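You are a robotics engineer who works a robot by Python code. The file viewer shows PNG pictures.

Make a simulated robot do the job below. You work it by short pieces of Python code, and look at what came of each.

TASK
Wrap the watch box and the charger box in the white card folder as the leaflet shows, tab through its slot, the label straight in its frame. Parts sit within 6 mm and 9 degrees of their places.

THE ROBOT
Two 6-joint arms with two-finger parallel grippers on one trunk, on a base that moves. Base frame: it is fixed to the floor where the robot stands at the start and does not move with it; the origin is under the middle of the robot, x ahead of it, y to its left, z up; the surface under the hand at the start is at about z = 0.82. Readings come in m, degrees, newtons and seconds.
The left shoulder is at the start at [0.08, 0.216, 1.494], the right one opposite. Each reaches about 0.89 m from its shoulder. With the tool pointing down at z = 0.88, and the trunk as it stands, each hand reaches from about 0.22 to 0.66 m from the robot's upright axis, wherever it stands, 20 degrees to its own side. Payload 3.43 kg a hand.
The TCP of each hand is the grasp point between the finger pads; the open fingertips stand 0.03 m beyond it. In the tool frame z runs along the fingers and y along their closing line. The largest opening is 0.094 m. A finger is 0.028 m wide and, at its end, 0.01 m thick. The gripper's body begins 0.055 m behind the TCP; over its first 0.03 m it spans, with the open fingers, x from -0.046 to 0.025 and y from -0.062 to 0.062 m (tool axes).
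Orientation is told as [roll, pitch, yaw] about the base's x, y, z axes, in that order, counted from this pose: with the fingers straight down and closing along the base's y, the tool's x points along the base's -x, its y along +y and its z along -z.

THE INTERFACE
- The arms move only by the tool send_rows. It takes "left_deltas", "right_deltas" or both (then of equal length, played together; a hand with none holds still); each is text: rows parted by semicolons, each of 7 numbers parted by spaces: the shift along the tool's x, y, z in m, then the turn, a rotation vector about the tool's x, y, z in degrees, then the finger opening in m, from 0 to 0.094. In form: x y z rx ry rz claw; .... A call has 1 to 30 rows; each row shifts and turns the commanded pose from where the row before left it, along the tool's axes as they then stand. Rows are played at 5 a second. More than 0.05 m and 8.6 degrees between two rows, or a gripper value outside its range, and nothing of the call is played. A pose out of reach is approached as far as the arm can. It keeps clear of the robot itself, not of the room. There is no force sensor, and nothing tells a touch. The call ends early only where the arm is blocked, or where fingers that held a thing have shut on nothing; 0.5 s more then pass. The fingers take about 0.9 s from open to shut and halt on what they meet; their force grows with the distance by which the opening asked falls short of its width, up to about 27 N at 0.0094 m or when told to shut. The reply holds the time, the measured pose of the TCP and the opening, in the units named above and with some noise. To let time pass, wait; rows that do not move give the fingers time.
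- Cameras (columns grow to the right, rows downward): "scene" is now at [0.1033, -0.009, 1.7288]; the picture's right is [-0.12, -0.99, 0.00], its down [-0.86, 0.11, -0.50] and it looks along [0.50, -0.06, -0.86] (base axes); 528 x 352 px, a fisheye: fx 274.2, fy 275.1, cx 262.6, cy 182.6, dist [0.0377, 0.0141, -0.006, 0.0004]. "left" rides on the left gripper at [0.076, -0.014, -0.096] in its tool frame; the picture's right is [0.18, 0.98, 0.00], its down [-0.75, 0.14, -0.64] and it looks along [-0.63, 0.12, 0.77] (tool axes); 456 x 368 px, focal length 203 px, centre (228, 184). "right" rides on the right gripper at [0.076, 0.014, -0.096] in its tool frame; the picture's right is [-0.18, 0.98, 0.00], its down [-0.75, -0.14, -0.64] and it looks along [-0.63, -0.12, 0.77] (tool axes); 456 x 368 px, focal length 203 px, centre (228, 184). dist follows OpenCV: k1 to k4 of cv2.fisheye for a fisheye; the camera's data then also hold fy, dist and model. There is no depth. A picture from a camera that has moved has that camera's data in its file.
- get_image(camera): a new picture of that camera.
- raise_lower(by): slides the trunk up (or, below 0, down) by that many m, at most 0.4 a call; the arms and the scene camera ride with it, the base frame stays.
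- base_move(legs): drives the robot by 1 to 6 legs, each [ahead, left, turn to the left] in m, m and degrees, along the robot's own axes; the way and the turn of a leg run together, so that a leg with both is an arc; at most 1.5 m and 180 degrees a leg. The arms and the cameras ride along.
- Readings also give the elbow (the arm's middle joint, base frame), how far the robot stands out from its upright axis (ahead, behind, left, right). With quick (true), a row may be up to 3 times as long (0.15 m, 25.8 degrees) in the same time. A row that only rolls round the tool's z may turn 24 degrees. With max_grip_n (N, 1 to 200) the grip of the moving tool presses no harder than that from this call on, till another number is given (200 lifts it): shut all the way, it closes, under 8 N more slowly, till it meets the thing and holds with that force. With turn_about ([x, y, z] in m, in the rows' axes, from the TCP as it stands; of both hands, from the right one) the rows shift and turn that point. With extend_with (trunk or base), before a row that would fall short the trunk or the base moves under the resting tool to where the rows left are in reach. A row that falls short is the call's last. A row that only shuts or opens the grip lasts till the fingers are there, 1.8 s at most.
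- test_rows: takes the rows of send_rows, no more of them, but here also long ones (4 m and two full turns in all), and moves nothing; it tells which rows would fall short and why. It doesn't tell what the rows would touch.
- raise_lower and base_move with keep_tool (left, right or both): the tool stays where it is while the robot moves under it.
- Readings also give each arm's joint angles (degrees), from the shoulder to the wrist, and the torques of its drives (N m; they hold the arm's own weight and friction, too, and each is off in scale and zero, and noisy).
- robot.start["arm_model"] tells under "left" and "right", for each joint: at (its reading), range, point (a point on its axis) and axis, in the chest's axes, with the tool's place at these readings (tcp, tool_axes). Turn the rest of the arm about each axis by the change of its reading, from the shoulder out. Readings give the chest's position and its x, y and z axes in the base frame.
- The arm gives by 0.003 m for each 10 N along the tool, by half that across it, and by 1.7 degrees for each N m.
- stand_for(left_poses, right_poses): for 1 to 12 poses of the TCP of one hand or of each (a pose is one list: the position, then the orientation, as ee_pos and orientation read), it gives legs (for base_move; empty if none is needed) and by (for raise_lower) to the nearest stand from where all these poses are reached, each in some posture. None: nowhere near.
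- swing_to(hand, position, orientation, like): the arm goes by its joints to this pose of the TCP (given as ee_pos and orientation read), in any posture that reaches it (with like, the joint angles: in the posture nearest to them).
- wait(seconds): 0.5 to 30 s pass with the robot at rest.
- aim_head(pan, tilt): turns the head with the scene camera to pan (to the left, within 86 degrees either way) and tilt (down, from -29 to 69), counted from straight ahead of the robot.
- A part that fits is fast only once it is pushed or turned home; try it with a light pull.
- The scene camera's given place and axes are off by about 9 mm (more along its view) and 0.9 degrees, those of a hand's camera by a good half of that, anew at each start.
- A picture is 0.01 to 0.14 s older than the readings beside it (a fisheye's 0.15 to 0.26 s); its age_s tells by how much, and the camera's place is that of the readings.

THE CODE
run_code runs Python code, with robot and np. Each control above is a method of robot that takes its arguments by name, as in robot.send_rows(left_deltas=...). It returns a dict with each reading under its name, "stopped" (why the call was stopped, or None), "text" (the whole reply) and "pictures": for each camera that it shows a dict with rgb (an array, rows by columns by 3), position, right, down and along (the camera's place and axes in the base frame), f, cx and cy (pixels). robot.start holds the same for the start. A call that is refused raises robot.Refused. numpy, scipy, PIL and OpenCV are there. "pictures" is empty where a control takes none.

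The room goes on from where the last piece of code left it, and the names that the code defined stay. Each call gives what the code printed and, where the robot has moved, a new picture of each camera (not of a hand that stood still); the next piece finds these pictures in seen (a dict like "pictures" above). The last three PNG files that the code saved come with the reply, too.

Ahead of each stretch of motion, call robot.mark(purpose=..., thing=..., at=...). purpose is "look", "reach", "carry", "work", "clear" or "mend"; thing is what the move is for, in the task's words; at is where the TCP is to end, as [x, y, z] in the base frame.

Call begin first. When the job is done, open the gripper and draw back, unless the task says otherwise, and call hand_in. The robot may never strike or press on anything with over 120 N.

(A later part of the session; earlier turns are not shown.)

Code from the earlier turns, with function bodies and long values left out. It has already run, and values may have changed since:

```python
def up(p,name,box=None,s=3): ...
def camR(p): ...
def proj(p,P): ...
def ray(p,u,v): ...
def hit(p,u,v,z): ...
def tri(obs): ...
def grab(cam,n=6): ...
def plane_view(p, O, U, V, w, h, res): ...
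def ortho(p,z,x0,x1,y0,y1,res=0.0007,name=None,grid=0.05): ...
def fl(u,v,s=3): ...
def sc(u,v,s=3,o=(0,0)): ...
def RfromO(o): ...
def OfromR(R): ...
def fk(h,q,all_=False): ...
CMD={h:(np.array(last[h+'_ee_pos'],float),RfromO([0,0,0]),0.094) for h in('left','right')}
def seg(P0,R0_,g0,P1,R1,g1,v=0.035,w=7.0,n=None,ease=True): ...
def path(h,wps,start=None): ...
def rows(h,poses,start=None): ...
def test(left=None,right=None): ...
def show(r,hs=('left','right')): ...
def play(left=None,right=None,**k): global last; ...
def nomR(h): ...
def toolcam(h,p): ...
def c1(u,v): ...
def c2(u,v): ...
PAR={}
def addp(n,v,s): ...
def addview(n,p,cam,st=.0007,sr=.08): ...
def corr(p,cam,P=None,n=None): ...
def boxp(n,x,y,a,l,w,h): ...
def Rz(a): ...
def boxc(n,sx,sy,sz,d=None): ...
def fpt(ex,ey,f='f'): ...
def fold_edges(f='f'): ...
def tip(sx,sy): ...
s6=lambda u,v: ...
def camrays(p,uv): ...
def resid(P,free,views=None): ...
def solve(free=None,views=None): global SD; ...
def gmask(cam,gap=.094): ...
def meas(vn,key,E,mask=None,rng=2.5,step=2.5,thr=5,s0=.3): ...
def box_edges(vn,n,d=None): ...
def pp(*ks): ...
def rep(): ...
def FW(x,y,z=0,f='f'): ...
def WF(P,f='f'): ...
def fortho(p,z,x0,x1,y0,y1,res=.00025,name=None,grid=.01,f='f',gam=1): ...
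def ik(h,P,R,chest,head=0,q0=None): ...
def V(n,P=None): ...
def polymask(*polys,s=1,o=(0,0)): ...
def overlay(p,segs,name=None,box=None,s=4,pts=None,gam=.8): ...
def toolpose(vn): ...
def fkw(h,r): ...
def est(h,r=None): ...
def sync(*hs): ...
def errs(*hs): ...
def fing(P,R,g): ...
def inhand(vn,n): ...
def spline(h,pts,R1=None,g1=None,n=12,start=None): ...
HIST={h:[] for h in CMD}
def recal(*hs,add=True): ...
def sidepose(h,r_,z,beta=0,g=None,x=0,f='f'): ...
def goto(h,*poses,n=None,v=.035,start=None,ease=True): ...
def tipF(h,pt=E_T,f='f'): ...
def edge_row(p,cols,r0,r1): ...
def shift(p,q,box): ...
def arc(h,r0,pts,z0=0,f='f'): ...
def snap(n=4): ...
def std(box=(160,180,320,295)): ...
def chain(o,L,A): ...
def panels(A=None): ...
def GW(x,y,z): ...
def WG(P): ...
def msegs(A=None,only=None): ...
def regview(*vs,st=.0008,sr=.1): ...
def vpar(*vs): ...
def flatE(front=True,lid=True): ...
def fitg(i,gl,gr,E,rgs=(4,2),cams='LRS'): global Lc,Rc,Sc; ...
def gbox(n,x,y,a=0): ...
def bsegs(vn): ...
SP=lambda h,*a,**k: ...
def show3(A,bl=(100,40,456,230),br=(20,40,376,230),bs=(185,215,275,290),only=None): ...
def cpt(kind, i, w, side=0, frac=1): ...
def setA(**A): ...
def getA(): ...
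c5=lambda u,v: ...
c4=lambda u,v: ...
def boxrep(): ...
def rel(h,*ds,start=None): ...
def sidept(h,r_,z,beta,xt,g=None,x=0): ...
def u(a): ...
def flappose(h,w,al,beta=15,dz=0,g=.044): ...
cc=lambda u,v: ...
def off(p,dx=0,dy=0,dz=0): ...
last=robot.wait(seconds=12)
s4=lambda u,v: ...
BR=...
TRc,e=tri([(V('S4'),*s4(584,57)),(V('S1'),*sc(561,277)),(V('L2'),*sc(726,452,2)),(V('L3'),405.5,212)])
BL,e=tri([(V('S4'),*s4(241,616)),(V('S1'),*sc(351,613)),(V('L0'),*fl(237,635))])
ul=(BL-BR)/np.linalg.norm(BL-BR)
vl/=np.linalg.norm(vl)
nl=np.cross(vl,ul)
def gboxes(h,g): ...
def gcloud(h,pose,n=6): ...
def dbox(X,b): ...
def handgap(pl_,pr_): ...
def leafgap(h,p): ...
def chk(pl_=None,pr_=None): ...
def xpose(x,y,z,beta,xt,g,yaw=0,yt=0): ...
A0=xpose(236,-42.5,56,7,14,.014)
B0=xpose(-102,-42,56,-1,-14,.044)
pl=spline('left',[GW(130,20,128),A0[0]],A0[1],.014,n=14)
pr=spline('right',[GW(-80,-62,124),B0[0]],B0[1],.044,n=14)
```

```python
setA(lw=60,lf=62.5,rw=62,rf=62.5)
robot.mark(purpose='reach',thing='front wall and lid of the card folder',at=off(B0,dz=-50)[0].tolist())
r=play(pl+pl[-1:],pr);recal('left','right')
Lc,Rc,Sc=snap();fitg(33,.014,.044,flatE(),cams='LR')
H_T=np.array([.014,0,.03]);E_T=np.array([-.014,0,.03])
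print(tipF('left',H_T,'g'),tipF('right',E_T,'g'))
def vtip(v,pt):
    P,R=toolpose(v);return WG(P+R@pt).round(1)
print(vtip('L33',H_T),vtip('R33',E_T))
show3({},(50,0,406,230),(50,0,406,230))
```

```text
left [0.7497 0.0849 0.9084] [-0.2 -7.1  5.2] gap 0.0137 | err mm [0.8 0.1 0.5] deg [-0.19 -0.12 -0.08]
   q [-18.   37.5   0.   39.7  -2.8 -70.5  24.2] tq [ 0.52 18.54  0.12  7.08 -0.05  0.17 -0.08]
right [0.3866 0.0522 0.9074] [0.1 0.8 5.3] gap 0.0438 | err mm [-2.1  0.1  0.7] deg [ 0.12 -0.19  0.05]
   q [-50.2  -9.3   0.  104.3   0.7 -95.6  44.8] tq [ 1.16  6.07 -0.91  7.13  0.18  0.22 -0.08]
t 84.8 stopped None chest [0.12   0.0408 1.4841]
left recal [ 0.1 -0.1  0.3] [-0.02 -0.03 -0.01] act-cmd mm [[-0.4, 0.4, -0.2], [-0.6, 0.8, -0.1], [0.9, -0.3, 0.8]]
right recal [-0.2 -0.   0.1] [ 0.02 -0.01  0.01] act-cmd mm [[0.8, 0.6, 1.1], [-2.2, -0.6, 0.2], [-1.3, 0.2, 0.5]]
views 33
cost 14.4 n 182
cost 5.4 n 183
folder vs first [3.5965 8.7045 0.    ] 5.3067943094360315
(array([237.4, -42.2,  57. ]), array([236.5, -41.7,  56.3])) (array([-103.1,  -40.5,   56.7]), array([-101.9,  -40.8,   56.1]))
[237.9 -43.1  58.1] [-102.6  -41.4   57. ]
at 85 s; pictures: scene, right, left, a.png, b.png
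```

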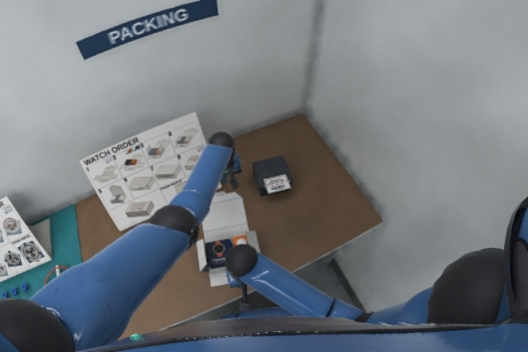

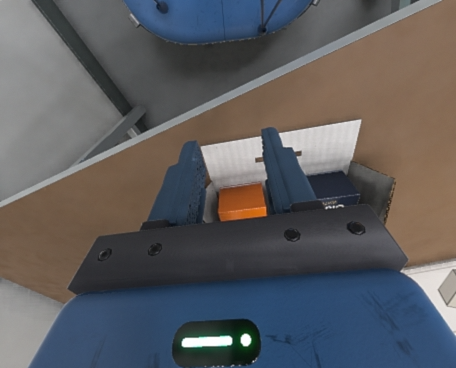

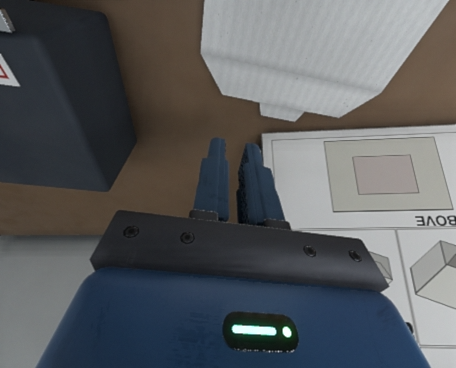

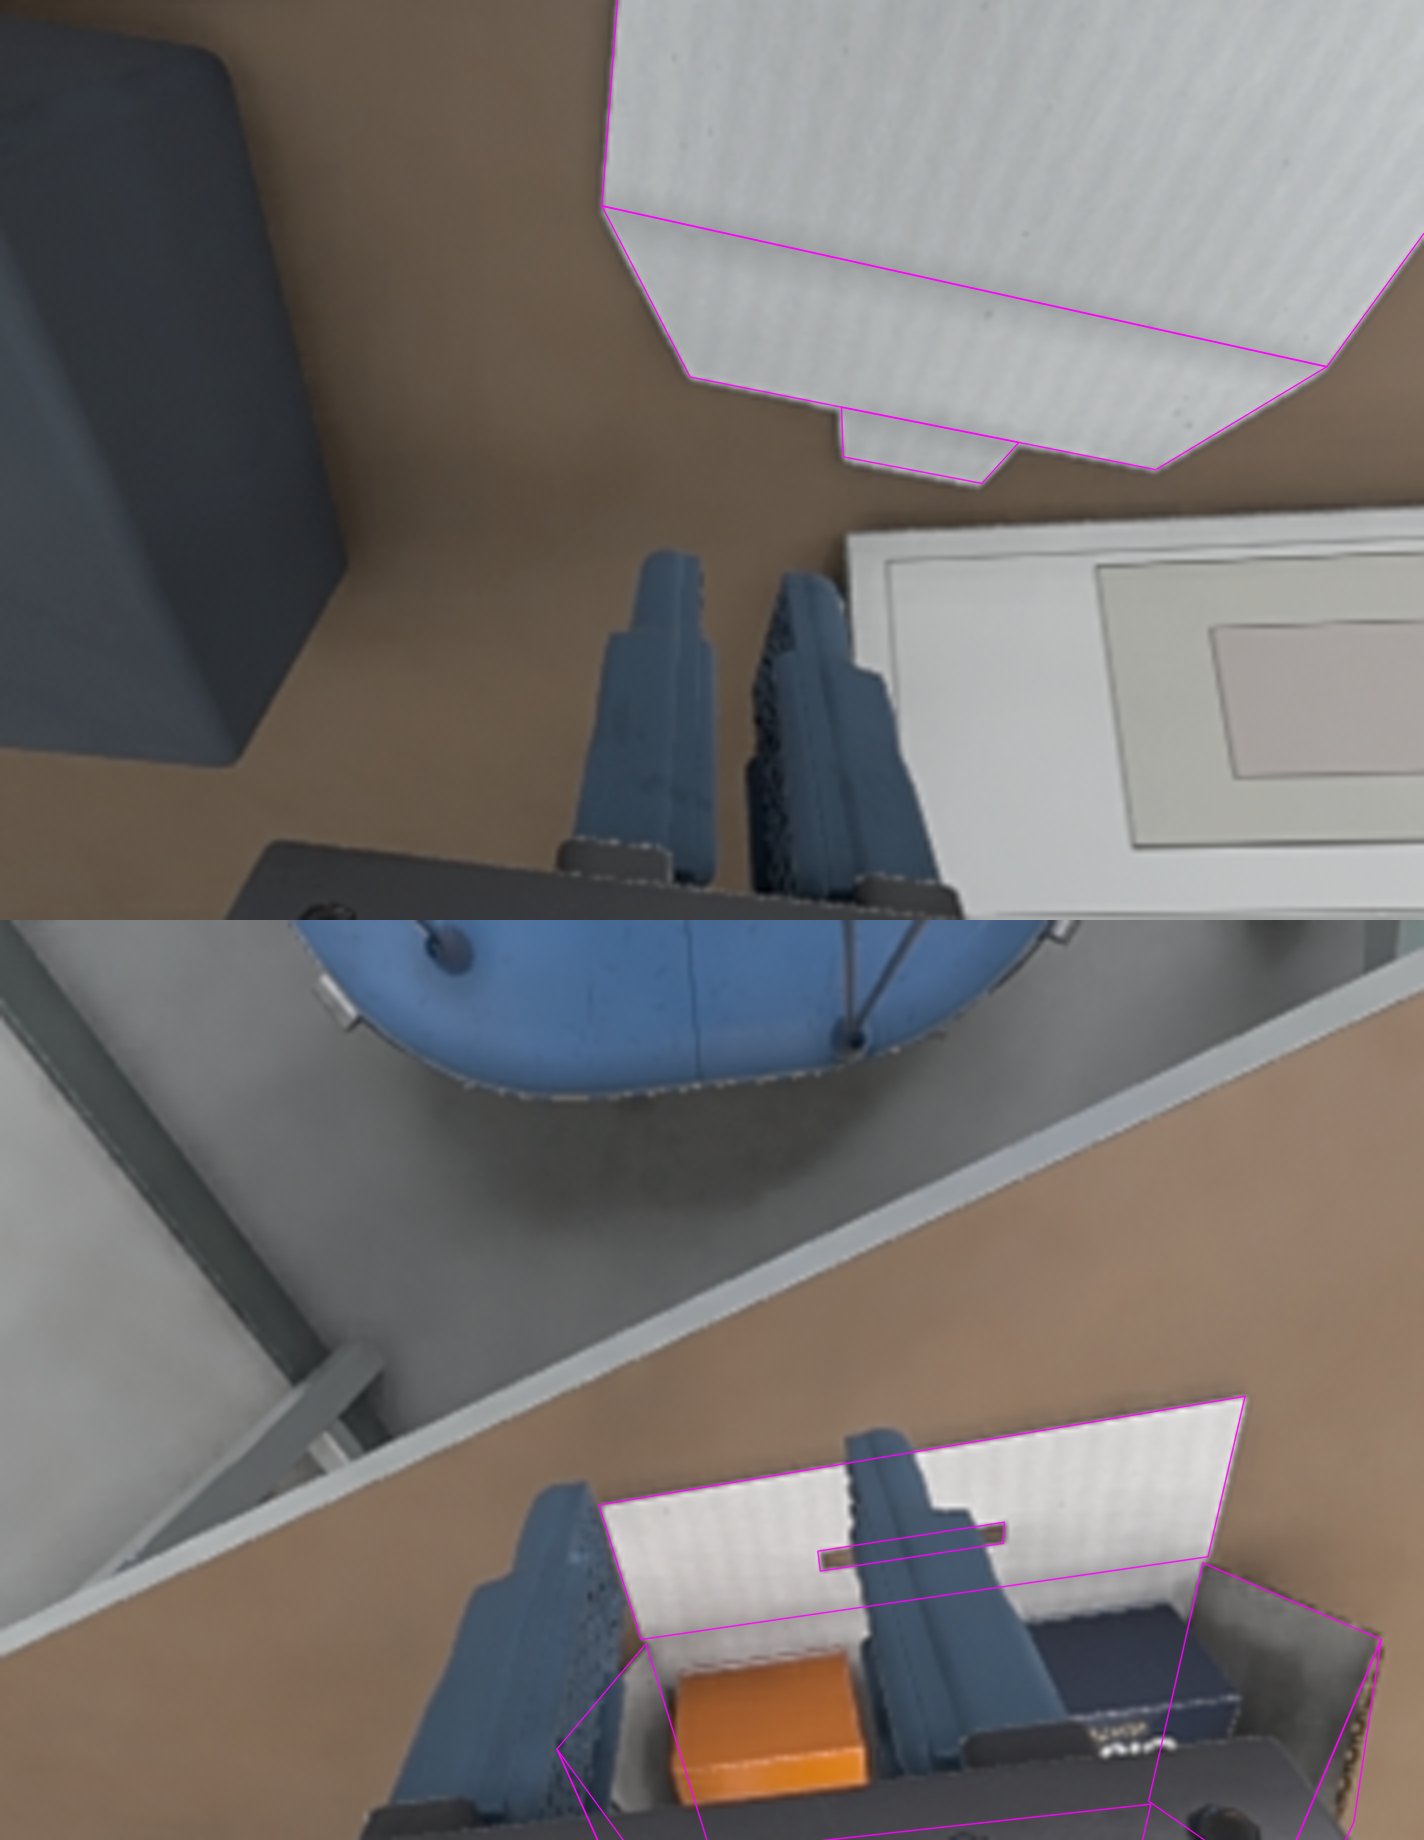

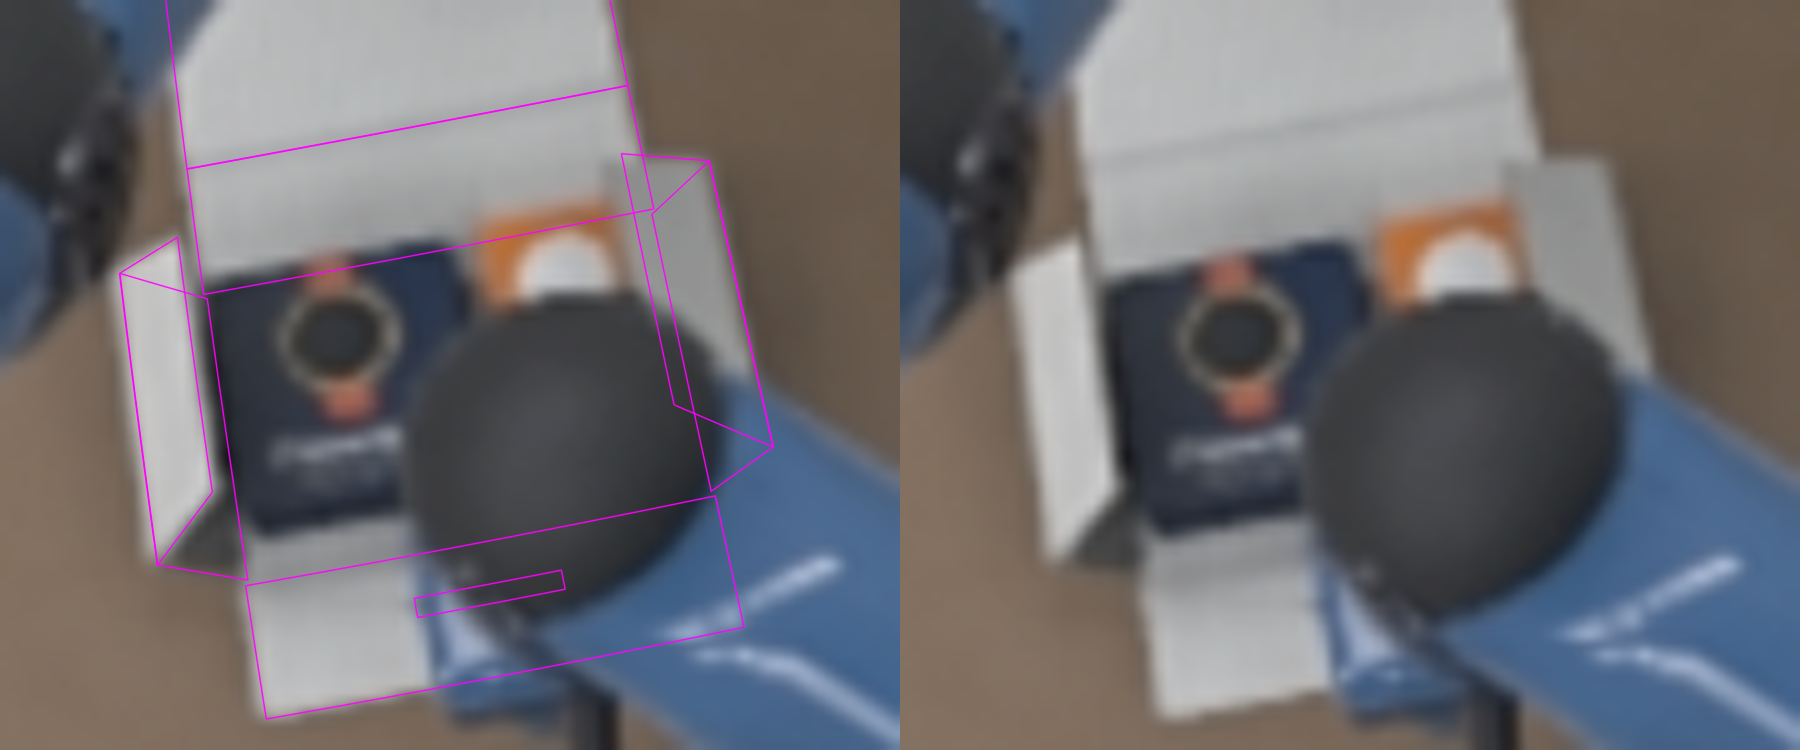

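```python
def trunk(by):
    global last
    r=robot.raise_lower(by=by);last=r
    for h in CMD:
        CMD[h]=(CMD[h][0]+[0,0,by],)+CMD[h][1:]
        for e in HIST[h]: e[0]=e[0]+[0,0,by];e[2]=e[2]+[0,0,by]
    show(r);return r
r=trunk(-.05)
if not r['stopped']:
    print(tipF('left',H_T,'g'),tipF('right',E_T,'g'))
    pl=[xpose(*a,7,14,.014) for a in((233.5,-42,1.5),(232,-42,-1.6),(232,-42,-1.6))];pr=[xpose(*a,-1,-14,.044) for a in((-99.5,-41,1.5),(-97.5,-41,-1.2))]
    r=play(pl,pr)
Lc,Rc,Sc=snap();fitg(34,.014,.044,flatE(),cams='LR')
print(tipF('left',H_T,'g'),tipF('right',E_T,'g'));print(vtip('L34',H_T),vtip('R34',E_T));std((160,170,320,320))
```

```text
left [0.7473 0.086  0.8595] [-0.2 -7.1  5.1] gap 0.0137 | err mm [-1.8  1.3  1.3] deg [-0.16 -0.08 -0.17]
   q [-18.   37.2   0.   40.1  -2.8 -70.7  24.1] tq [ 0.35 19.68  0.4   6.82 -0.12  0.35 -0.03]
right [0.3882 0.0516 0.8581] [0.1 0.8 5.4] gap 0.0438 | err mm [-0.3 -0.5  1.3] deg [ 0.1  -0.18  0.13]
   q [-50.1  -9.2   0.  104.3   0.7 -95.6  44.6] tq [ 0.37  6.67 -1.23  6.69  0.08  0.24 -0.12]
t 86.0 stopped None chest [0.1194 0.0404 1.4346]
(array([235.6, -40.8,   7.1]), array([236.5, -41.7,   6.3])) (array([-102.2,  -40.4,    7.4]), array([-101.9,  -40.8,    6.1]))
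left [0.7459 0.0854 0.8521] [-0.1 -7.2  5.1] gap 0.0137 | err mm [1.3 1.4 1.8] deg [-0.08 -0.21 -0.22]
   q [-18.1  37.3   0.   38.4  -2.9 -69.   24.3] tq [-0.63 17.65  0.29  5.73  0.    0.07  0.01]
right [0.3923 0.0518 0.8509] [0.1 0.8 5.4] gap 0.0438 | err mm [-0.6 -0.5  1.4] deg [ 0.12 -0.19  0.09]
   q [-49.4  -8.7   0.  102.6   0.7 -94.4  44. ] tq [ 1.15  6.7  -0.93  5.99 -0.07  0.45 -0.12]
t 86.6 stopped None chest [0.1189 0.0403 1.4347]
views 34
cost 2.1 n 160
cost 2.4 n 176
folder vs first [ 3.8751 10.279   0.    ] 5.281955368782319
(array([233.2, -42.5,   0.2]), array([231.7, -43.5,  -1.6])) (array([-98.2, -42.3,   0.2]), array([-97.8, -42.6,  -1.2]))
[233.5 -42.9   0.7] [-97.8 -41.9  -0.2]
at 87 s; pictures: scene, right, left, a.png, b.png
```

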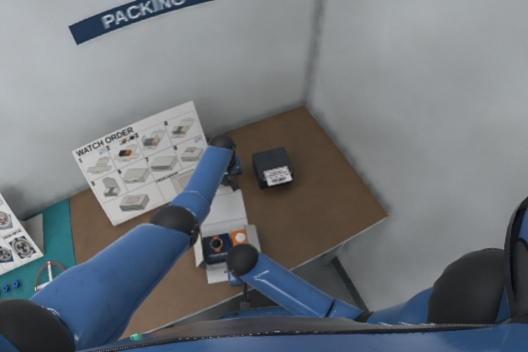

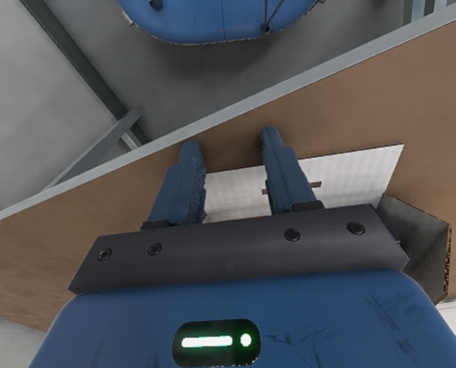

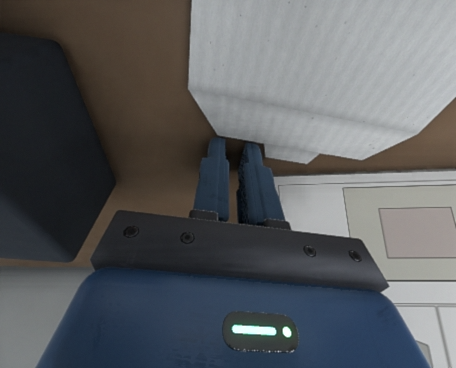

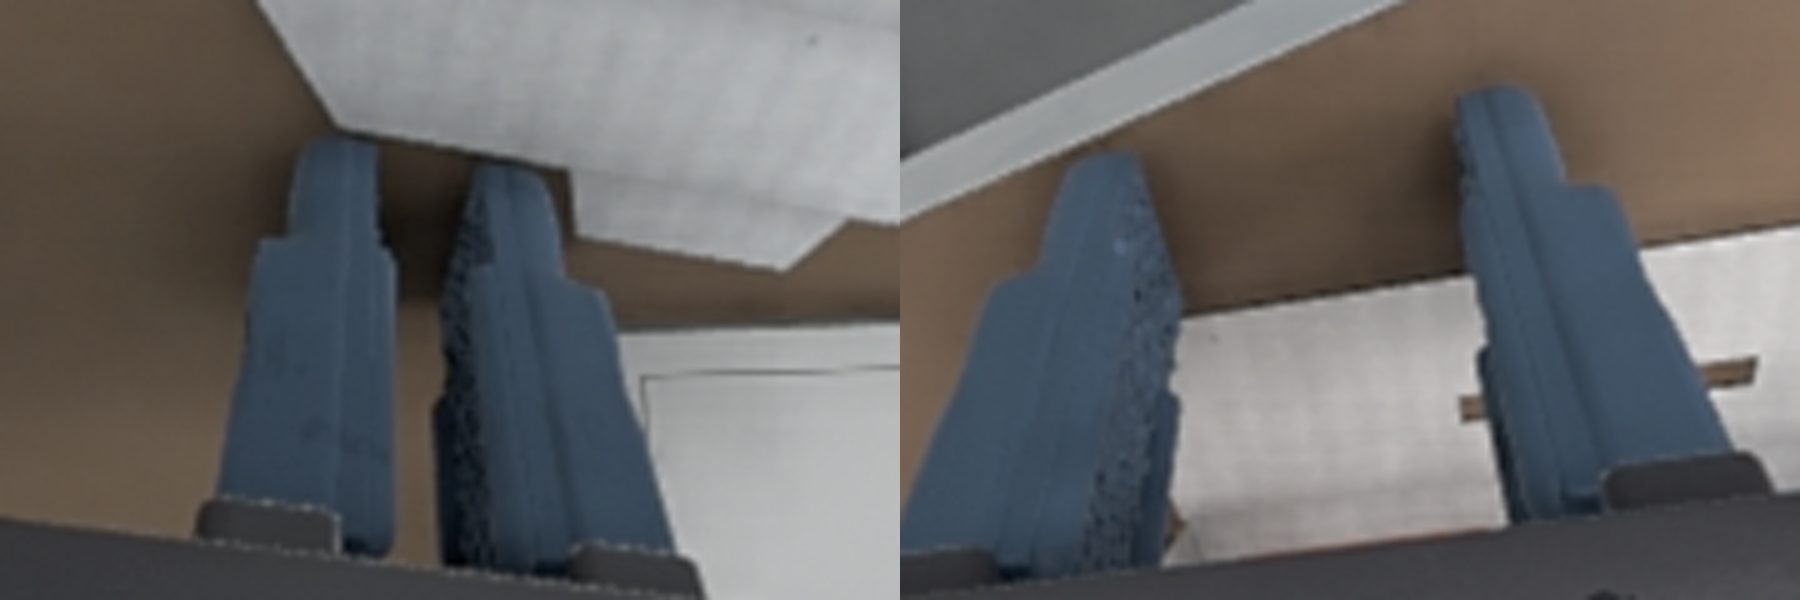

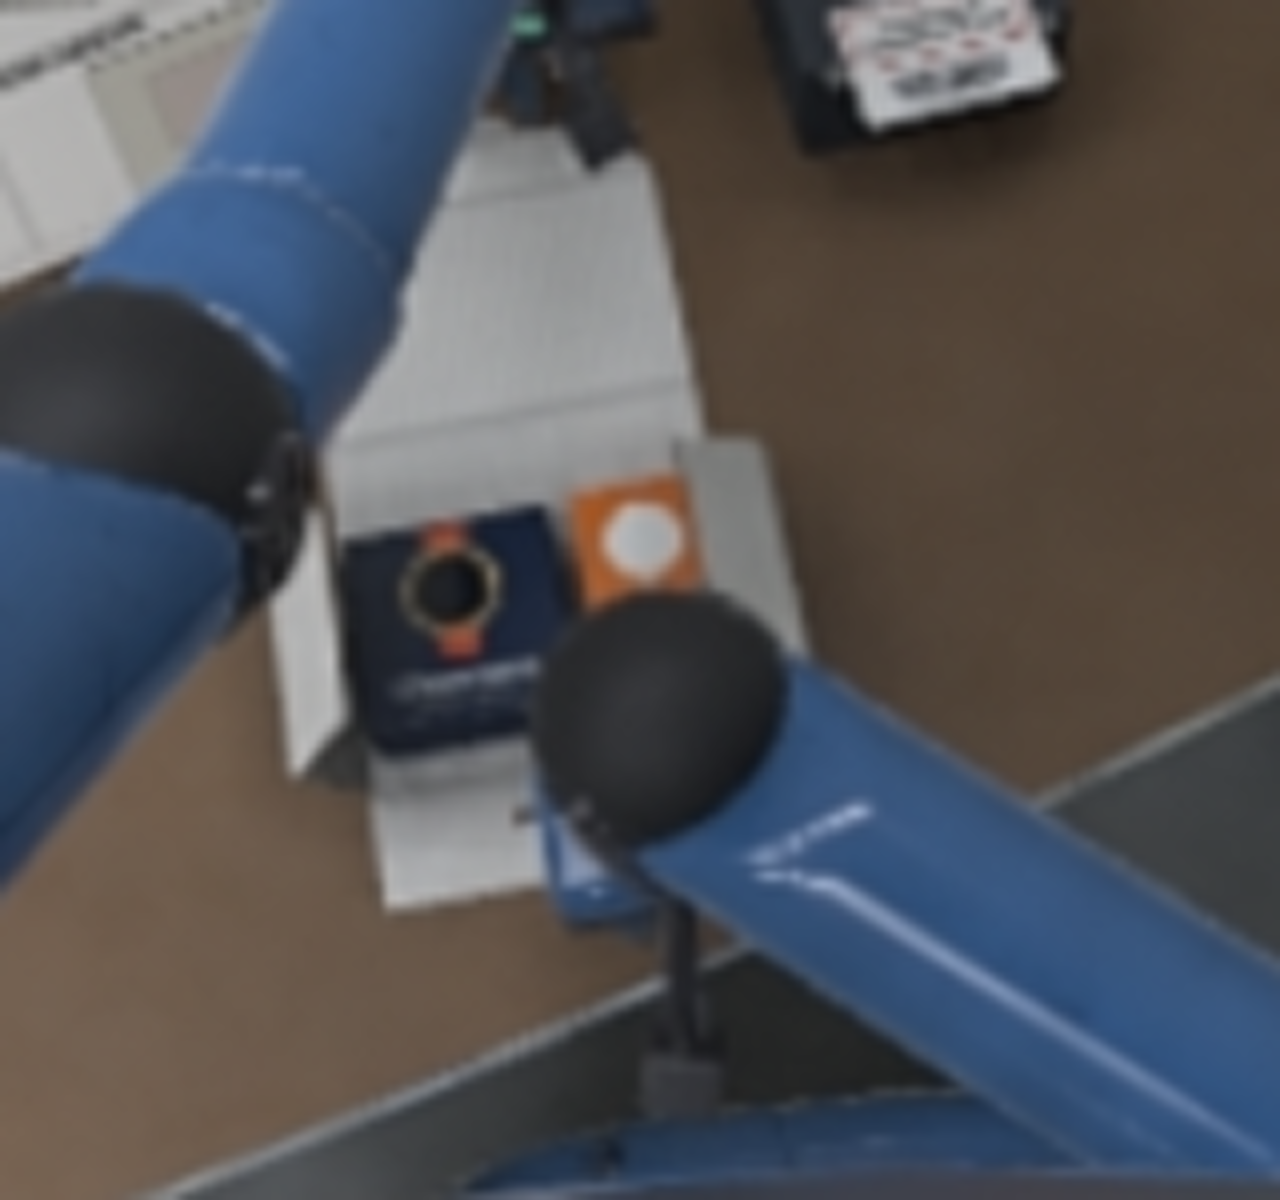

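```python
robot.mark(purpose='work',thing='front wall of the card folder',at=xpose(-52.5,-42,37,20,-14,.044)[0].tolist())
pl=[xpose(*a,7,14,.014) for a in((230,-43,-1.2),(229.3,-43,-1.2),(229.3,-43,-1.2))];pr=[xpose(*a,-1,-14,.044) for a in((-96,-42.5,-1.1),(-94.8,-42.5,-1.1))]
r=play(pl,pr);Lc,Rc,Sc=snap()
print(tipF('left',H_T,'g'),tipF('right',E_T,'g'),'R edge',edge_row(R34,range(215,255),140,200),edge_row(Rc,range(215,255),140,200));std((160,170,320,320))
```

```text
left [0.7438 0.0851 0.853 ] [-0.2 -7.4  5.2] gap 0.0137 | err mm [1.6 0.9 2.3] deg [-0.16 -0.42 -0.11]
   q [-18.2  36.3   0.   40.4  -2.9 -69.8  24.4] tq [-0.19 17.51  0.33  5.73  0.12 -0.34 -0.02]
right [0.3951 0.052  0.8496] [0.1 1.  5.3] gap 0.0438 | err mm [-0.7 -0.7  0. ] deg [0.1  0.01 0.02]
   q [-49.   -8.3   0.  102.2   0.8 -94.6  43.5] tq [ 1.75  9.12 -1.12  7.21 -0.44  0.99 -0.16]
t 87.3 stopped None chest [0.1191 0.0404 1.4346]
views 35
(array([230.7, -42.7,   0.6]), array([229.3, -43. ,  -1.2])) (array([-95.5, -42.9,  -0.1]), array([-94.8, -42.5,  -1.1])) R edge 169.11112606018818 167.2492264190611
at 87 s; pictures: scene, a.png, b.png
```

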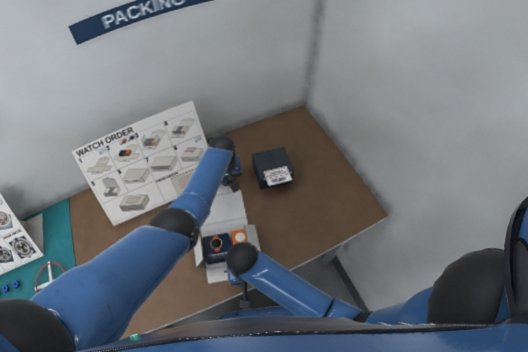

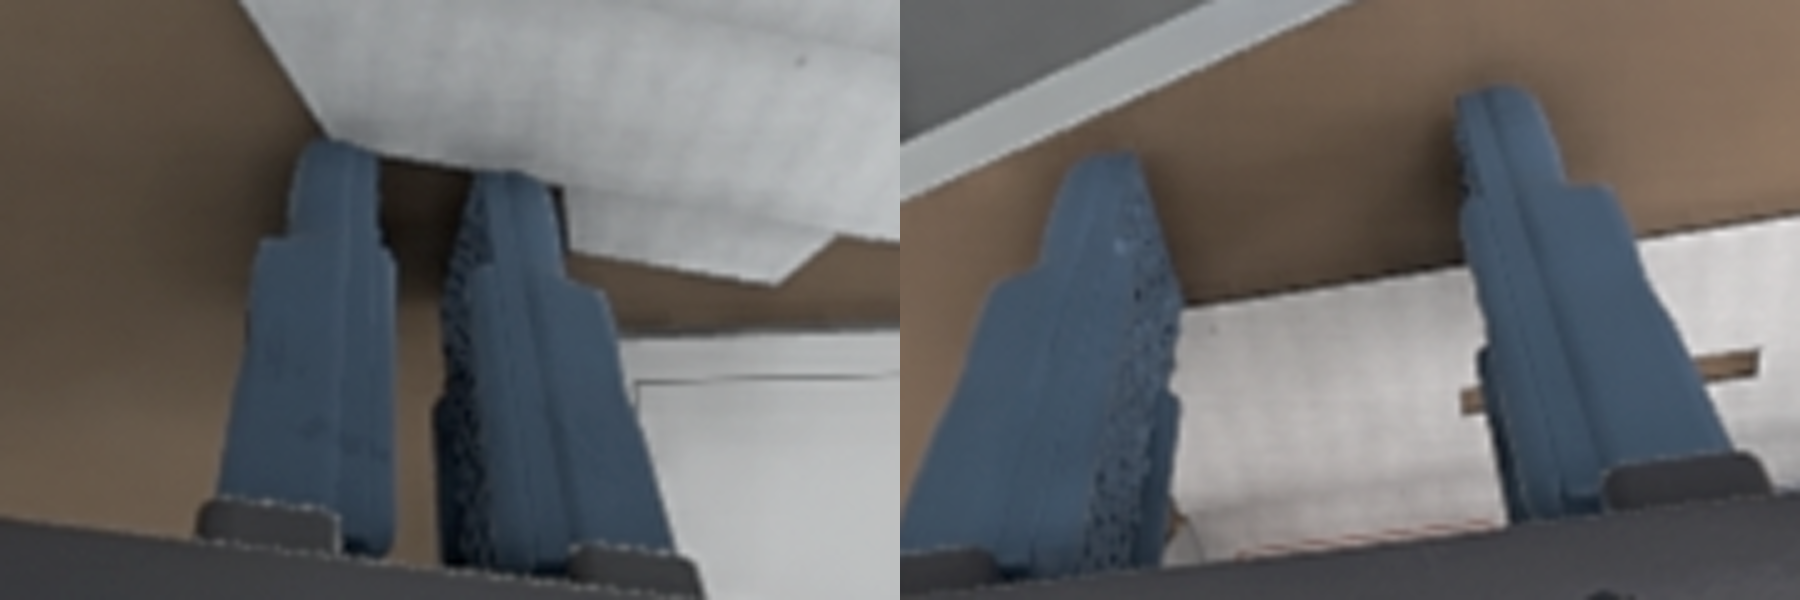

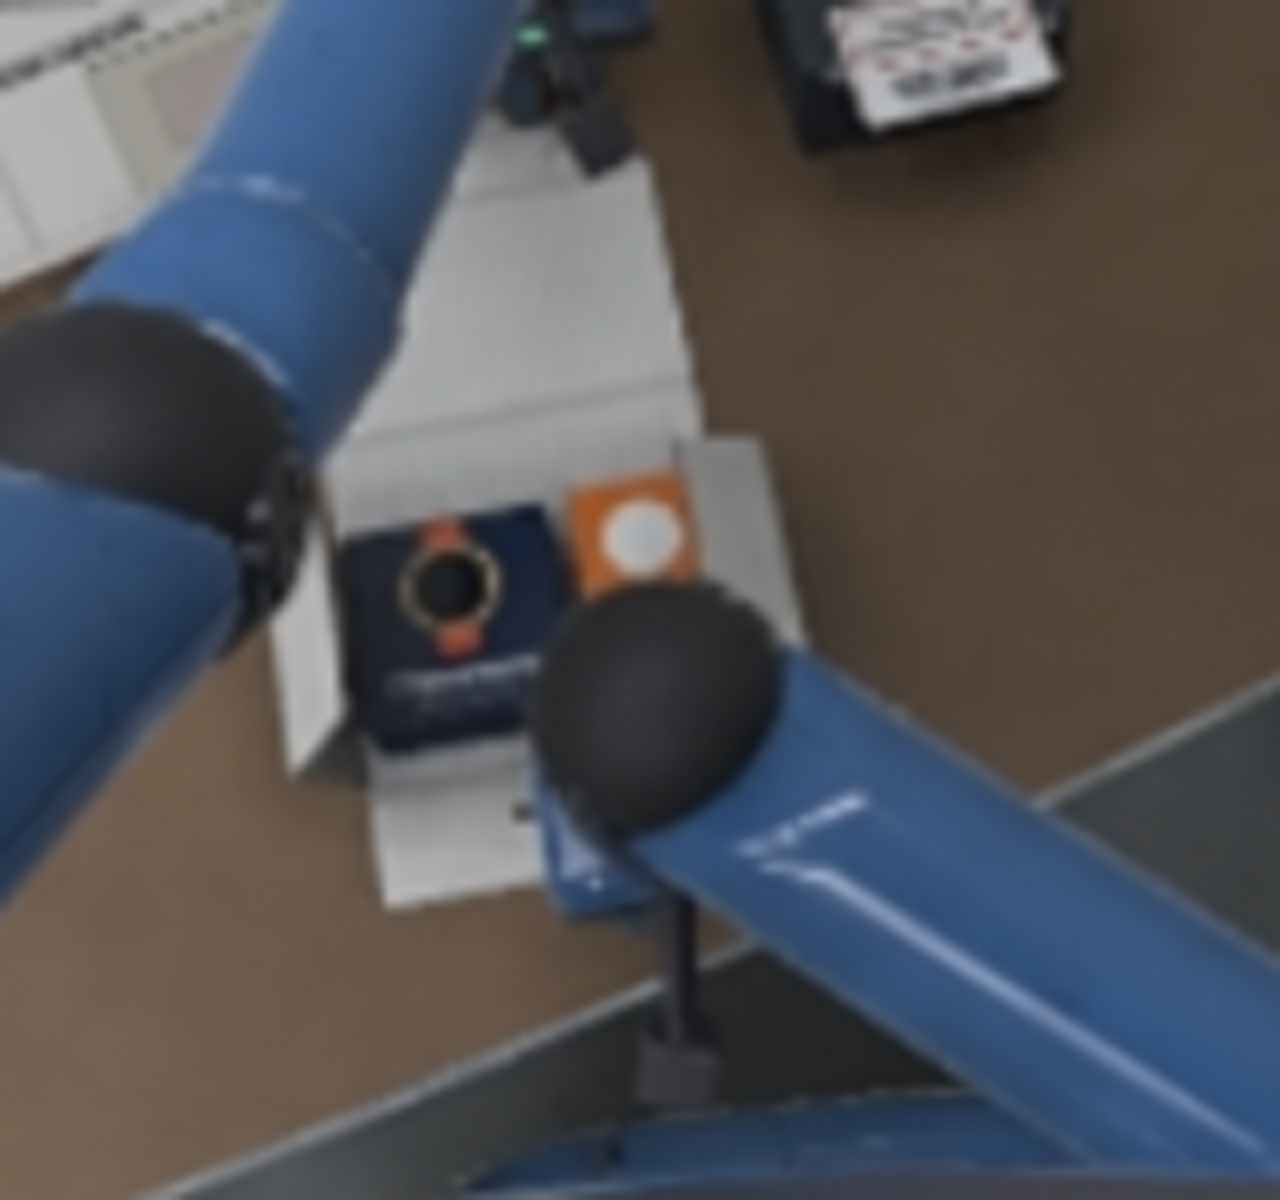

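```python
def farc(th,rho,be,x0=-49.7,y=-42.5,g=.044):
    p=rho*u(th)+.75*u(th-90);return xpose(x0-p[0],y,p[1]+.25,be,-14,g)
pr=[farc(*a) for a in((.3,45,-1),(2,44.9,-1),(5,44.8,0),(10,44.7,1),(16,44.5,3),(23,44.3,6),(30,44.1,9),(37,43.9,12),(43,43.5,15),(43,43.5,15))]
test(right=pr+[farc(90,37,20)]);r=play(right=pr);show(r,['left']);Lc,Rc,Sc=snap()
print(tipF('left',H_T,'g'),tipF('right',E_T,'g'));std((160,170,320,320))
```

```text
every row is in reach
right [0.399  0.0523 0.8753] [  0.2 -14.9   5.2] gap 0.0438 | err mm [-1.7 -0.9  0.1] deg [ 0.18  0.12 -0.03]
   q [-56.8 -14.1   0.  110.6 -11.5 -87.   50.9] tq [ 0.65  5.17 -0.92  6.99 -0.08  0.36 -0.12]
t 89.5 stopped None chest [0.1198 0.0401 1.4346]
left [0.7435 0.0851 0.8526] [-0.1 -7.1  5.2] gap 0.0137 | err mm [1.3 0.9 1.9] deg [-0.09 -0.11 -0.09]
   q [-18.2  36.3   0.   40.4  -2.8 -70.   24.4] tq [ 0.14 17.14  0.24  6.51 -0.02 -0.19 -0.06]
t 89.5 stopped None chest [0.1198 0.0401 1.4346]
views 36
(array([230.4, -42.9,   0. ]), array([229.3, -43. ,  -1.2])) (array([-84.2, -42.7,  30. ]), array([-82. , -42.5,  29.4]))
at 90 s; pictures: scene, right, a.png, b.png
```

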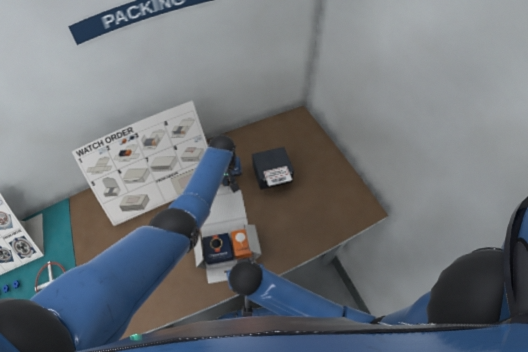

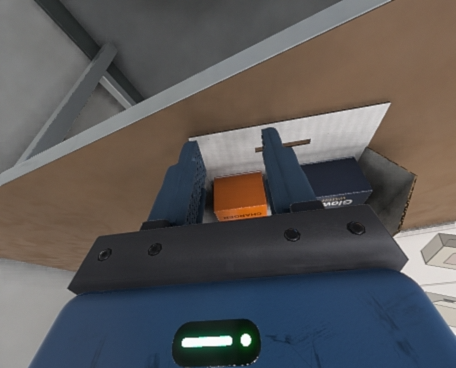

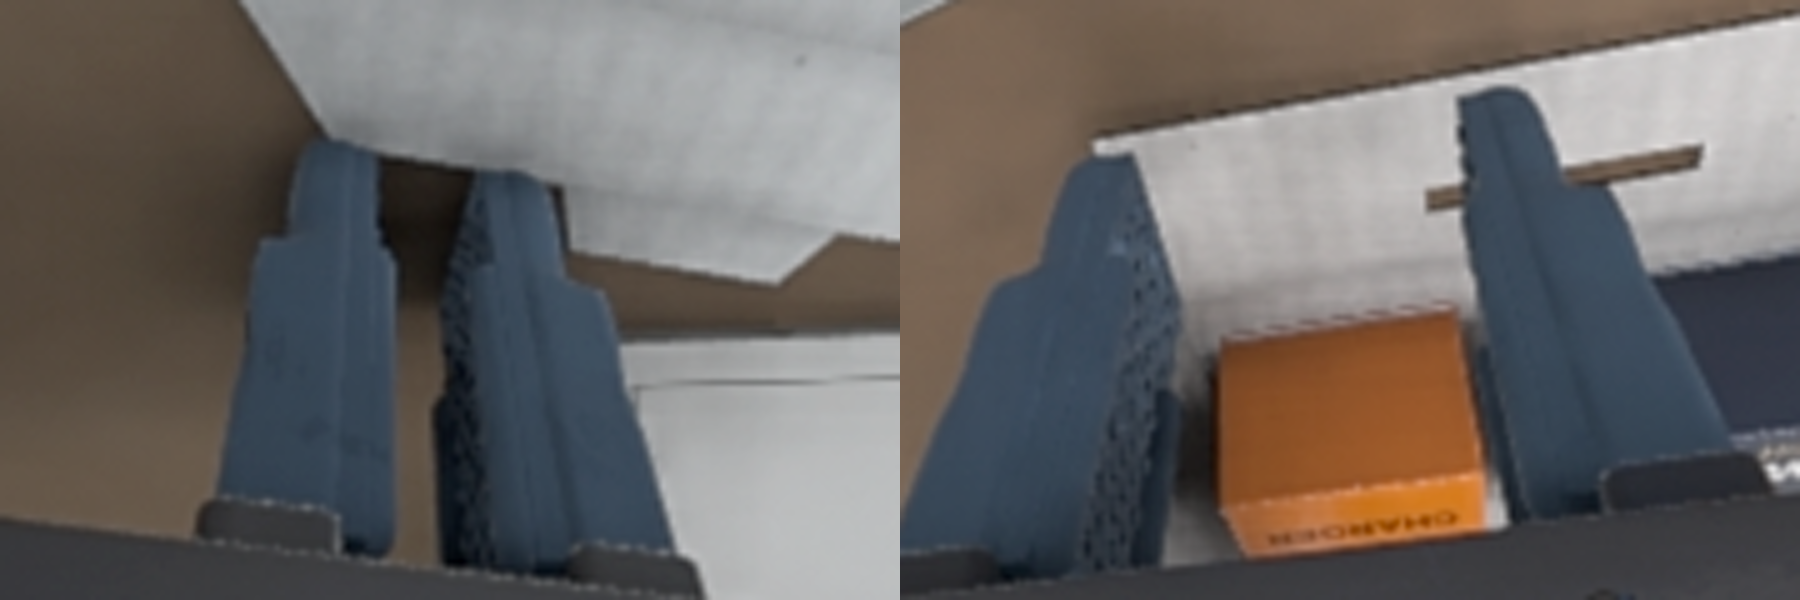

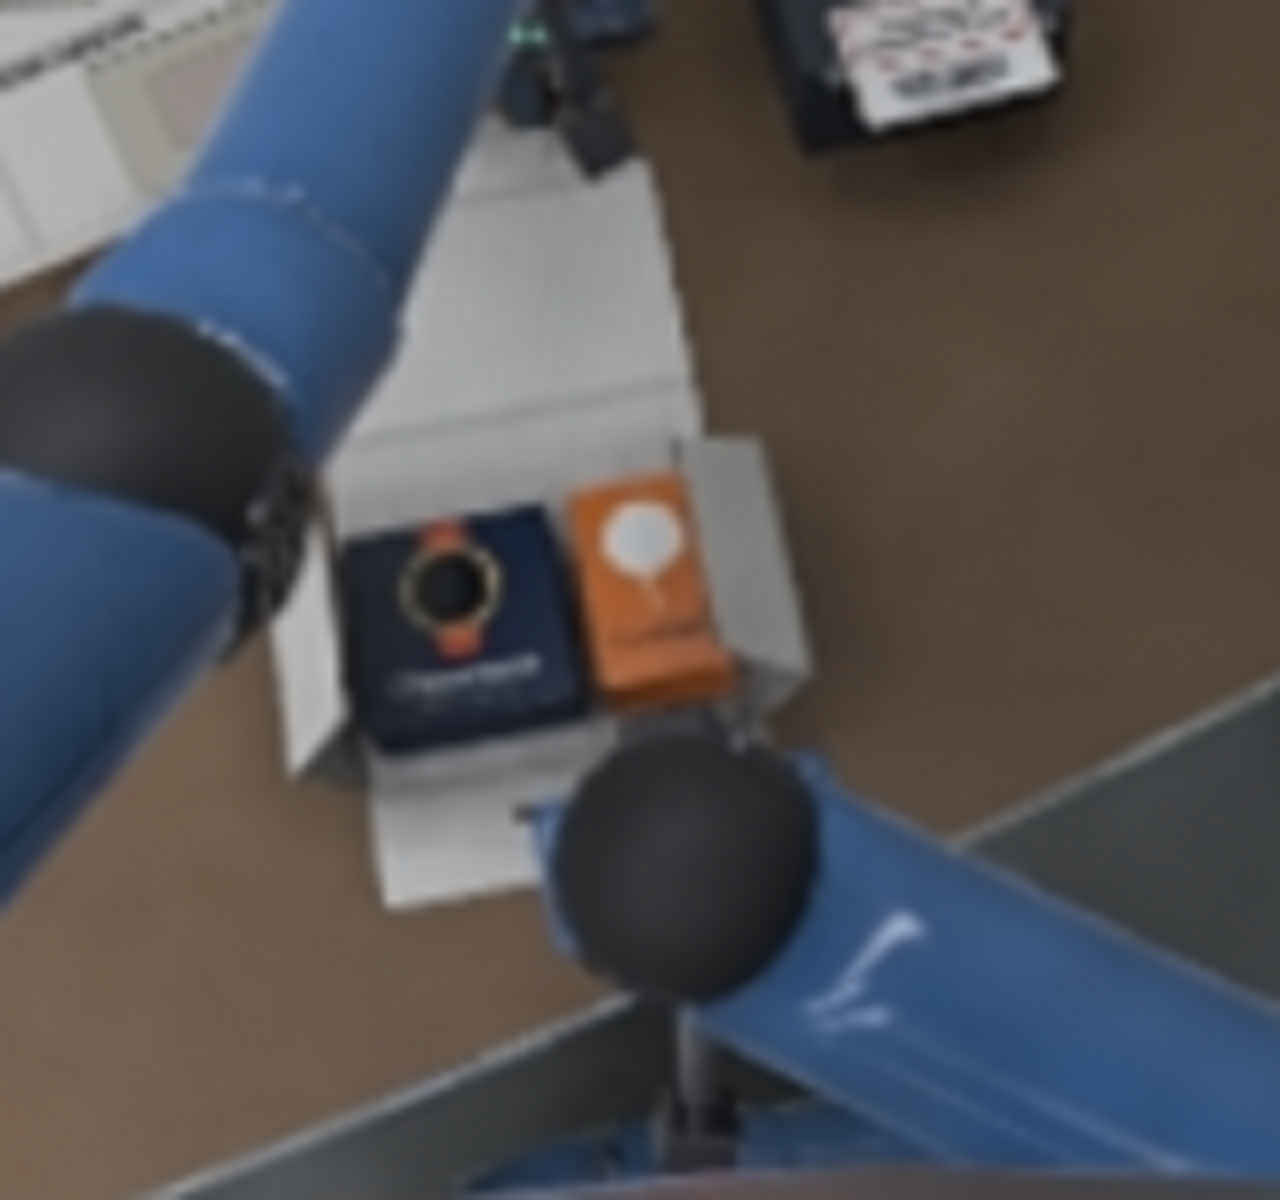

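```python
print(WG(hit(Rc,*sc(1094-900,138,5,(150,110)),.822)))
robot.mark(purpose='mend',thing='front wall of the card folder',at=farc(20,42.6,0)[0].tolist())
pr=[xpose(x,-42.5,z,b,-14,.044) for x,z,b in((-92,21,9),(-98,10,3),(-99,2,-1),(-98,-1.5,-1),(-94.3,-1.5,-1),(-94.3,-1.5,-1))]
r=play(right=pr);print(tipF('right',E_T,'g'),edge_row(grab('right'),range(215,255),140,200))
pr=[farc(*a) for a in((.3,44.4,-1),(2,44.1,-1),(5,43.8,-1),(9,43.4,-1),(14,43,-1),(20,42.6,-1),(20,42.6,-1))]
r=play(right=pr);show(r,['left']);Lc,Rc,Sc=snap()
print(tipF('left',H_T,'g'),tipF('right',E_T,'g'),edge_row(Rc,range(215,255),130,200));std((160,170,320,320))
```

```text
[-95.8384 -77.7016   1.5678]
right [0.3929 0.0518 0.8512] [0.  0.8 5.3] gap 0.0439 | err mm [-3.4 -0.9  2. ] deg [ 0.02 -0.2   0.02]
   q [-49.1  -8.6   0.  102.4   0.7 -94.5  43.7] tq [ 0.93  7.26 -0.79  7.47 -0.12  0.27 -0.09]
t 90.9 stopped None chest [0.119  0.0405 1.4346]
(array([-97.1, -43. ,   0.2]), array([-94.3, -42.5,  -1.5])) 167.62273620664195
right [0.4002 0.0526 0.8647] [0.1 0.8 5.3] gap 0.0441 | err mm [-0.4 -0.5 -0.1] deg [ 0.12 -0.19  0.02]
   q [-48.6  -8.    0.  104.5   0.6 -97.1  43.2] tq [-0.15  7.55 -1.05  6.96  0.04  0.07 -0.08]
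t 92.4 stopped None chest [0.1199 0.0403 1.4346]
left [0.7431 0.0852 0.8517] [-0.1 -7.1  5.2] gap 0.0137 | err mm [0.9 1.  1. ] deg [-0.09 -0.11 -0.09]
   q [-18.2  36.3   0.   40.4  -2.9 -70.   24.4] tq [-0.07 17.47  0.18  6.21  0.02 -0.17 -0.04]
t 92.4 stopped None chest [0.1199 0.0403 1.4346]
views 37
(array([230.3, -42.7,  -0.3]), array([229.3, -43. ,  -1.2])) (array([-90.9, -42.6,  14.6]), array([-90. , -42.5,  14.1])) 151.8812451879685
at 92 s; pictures: scene, right, a.png, b.png
```

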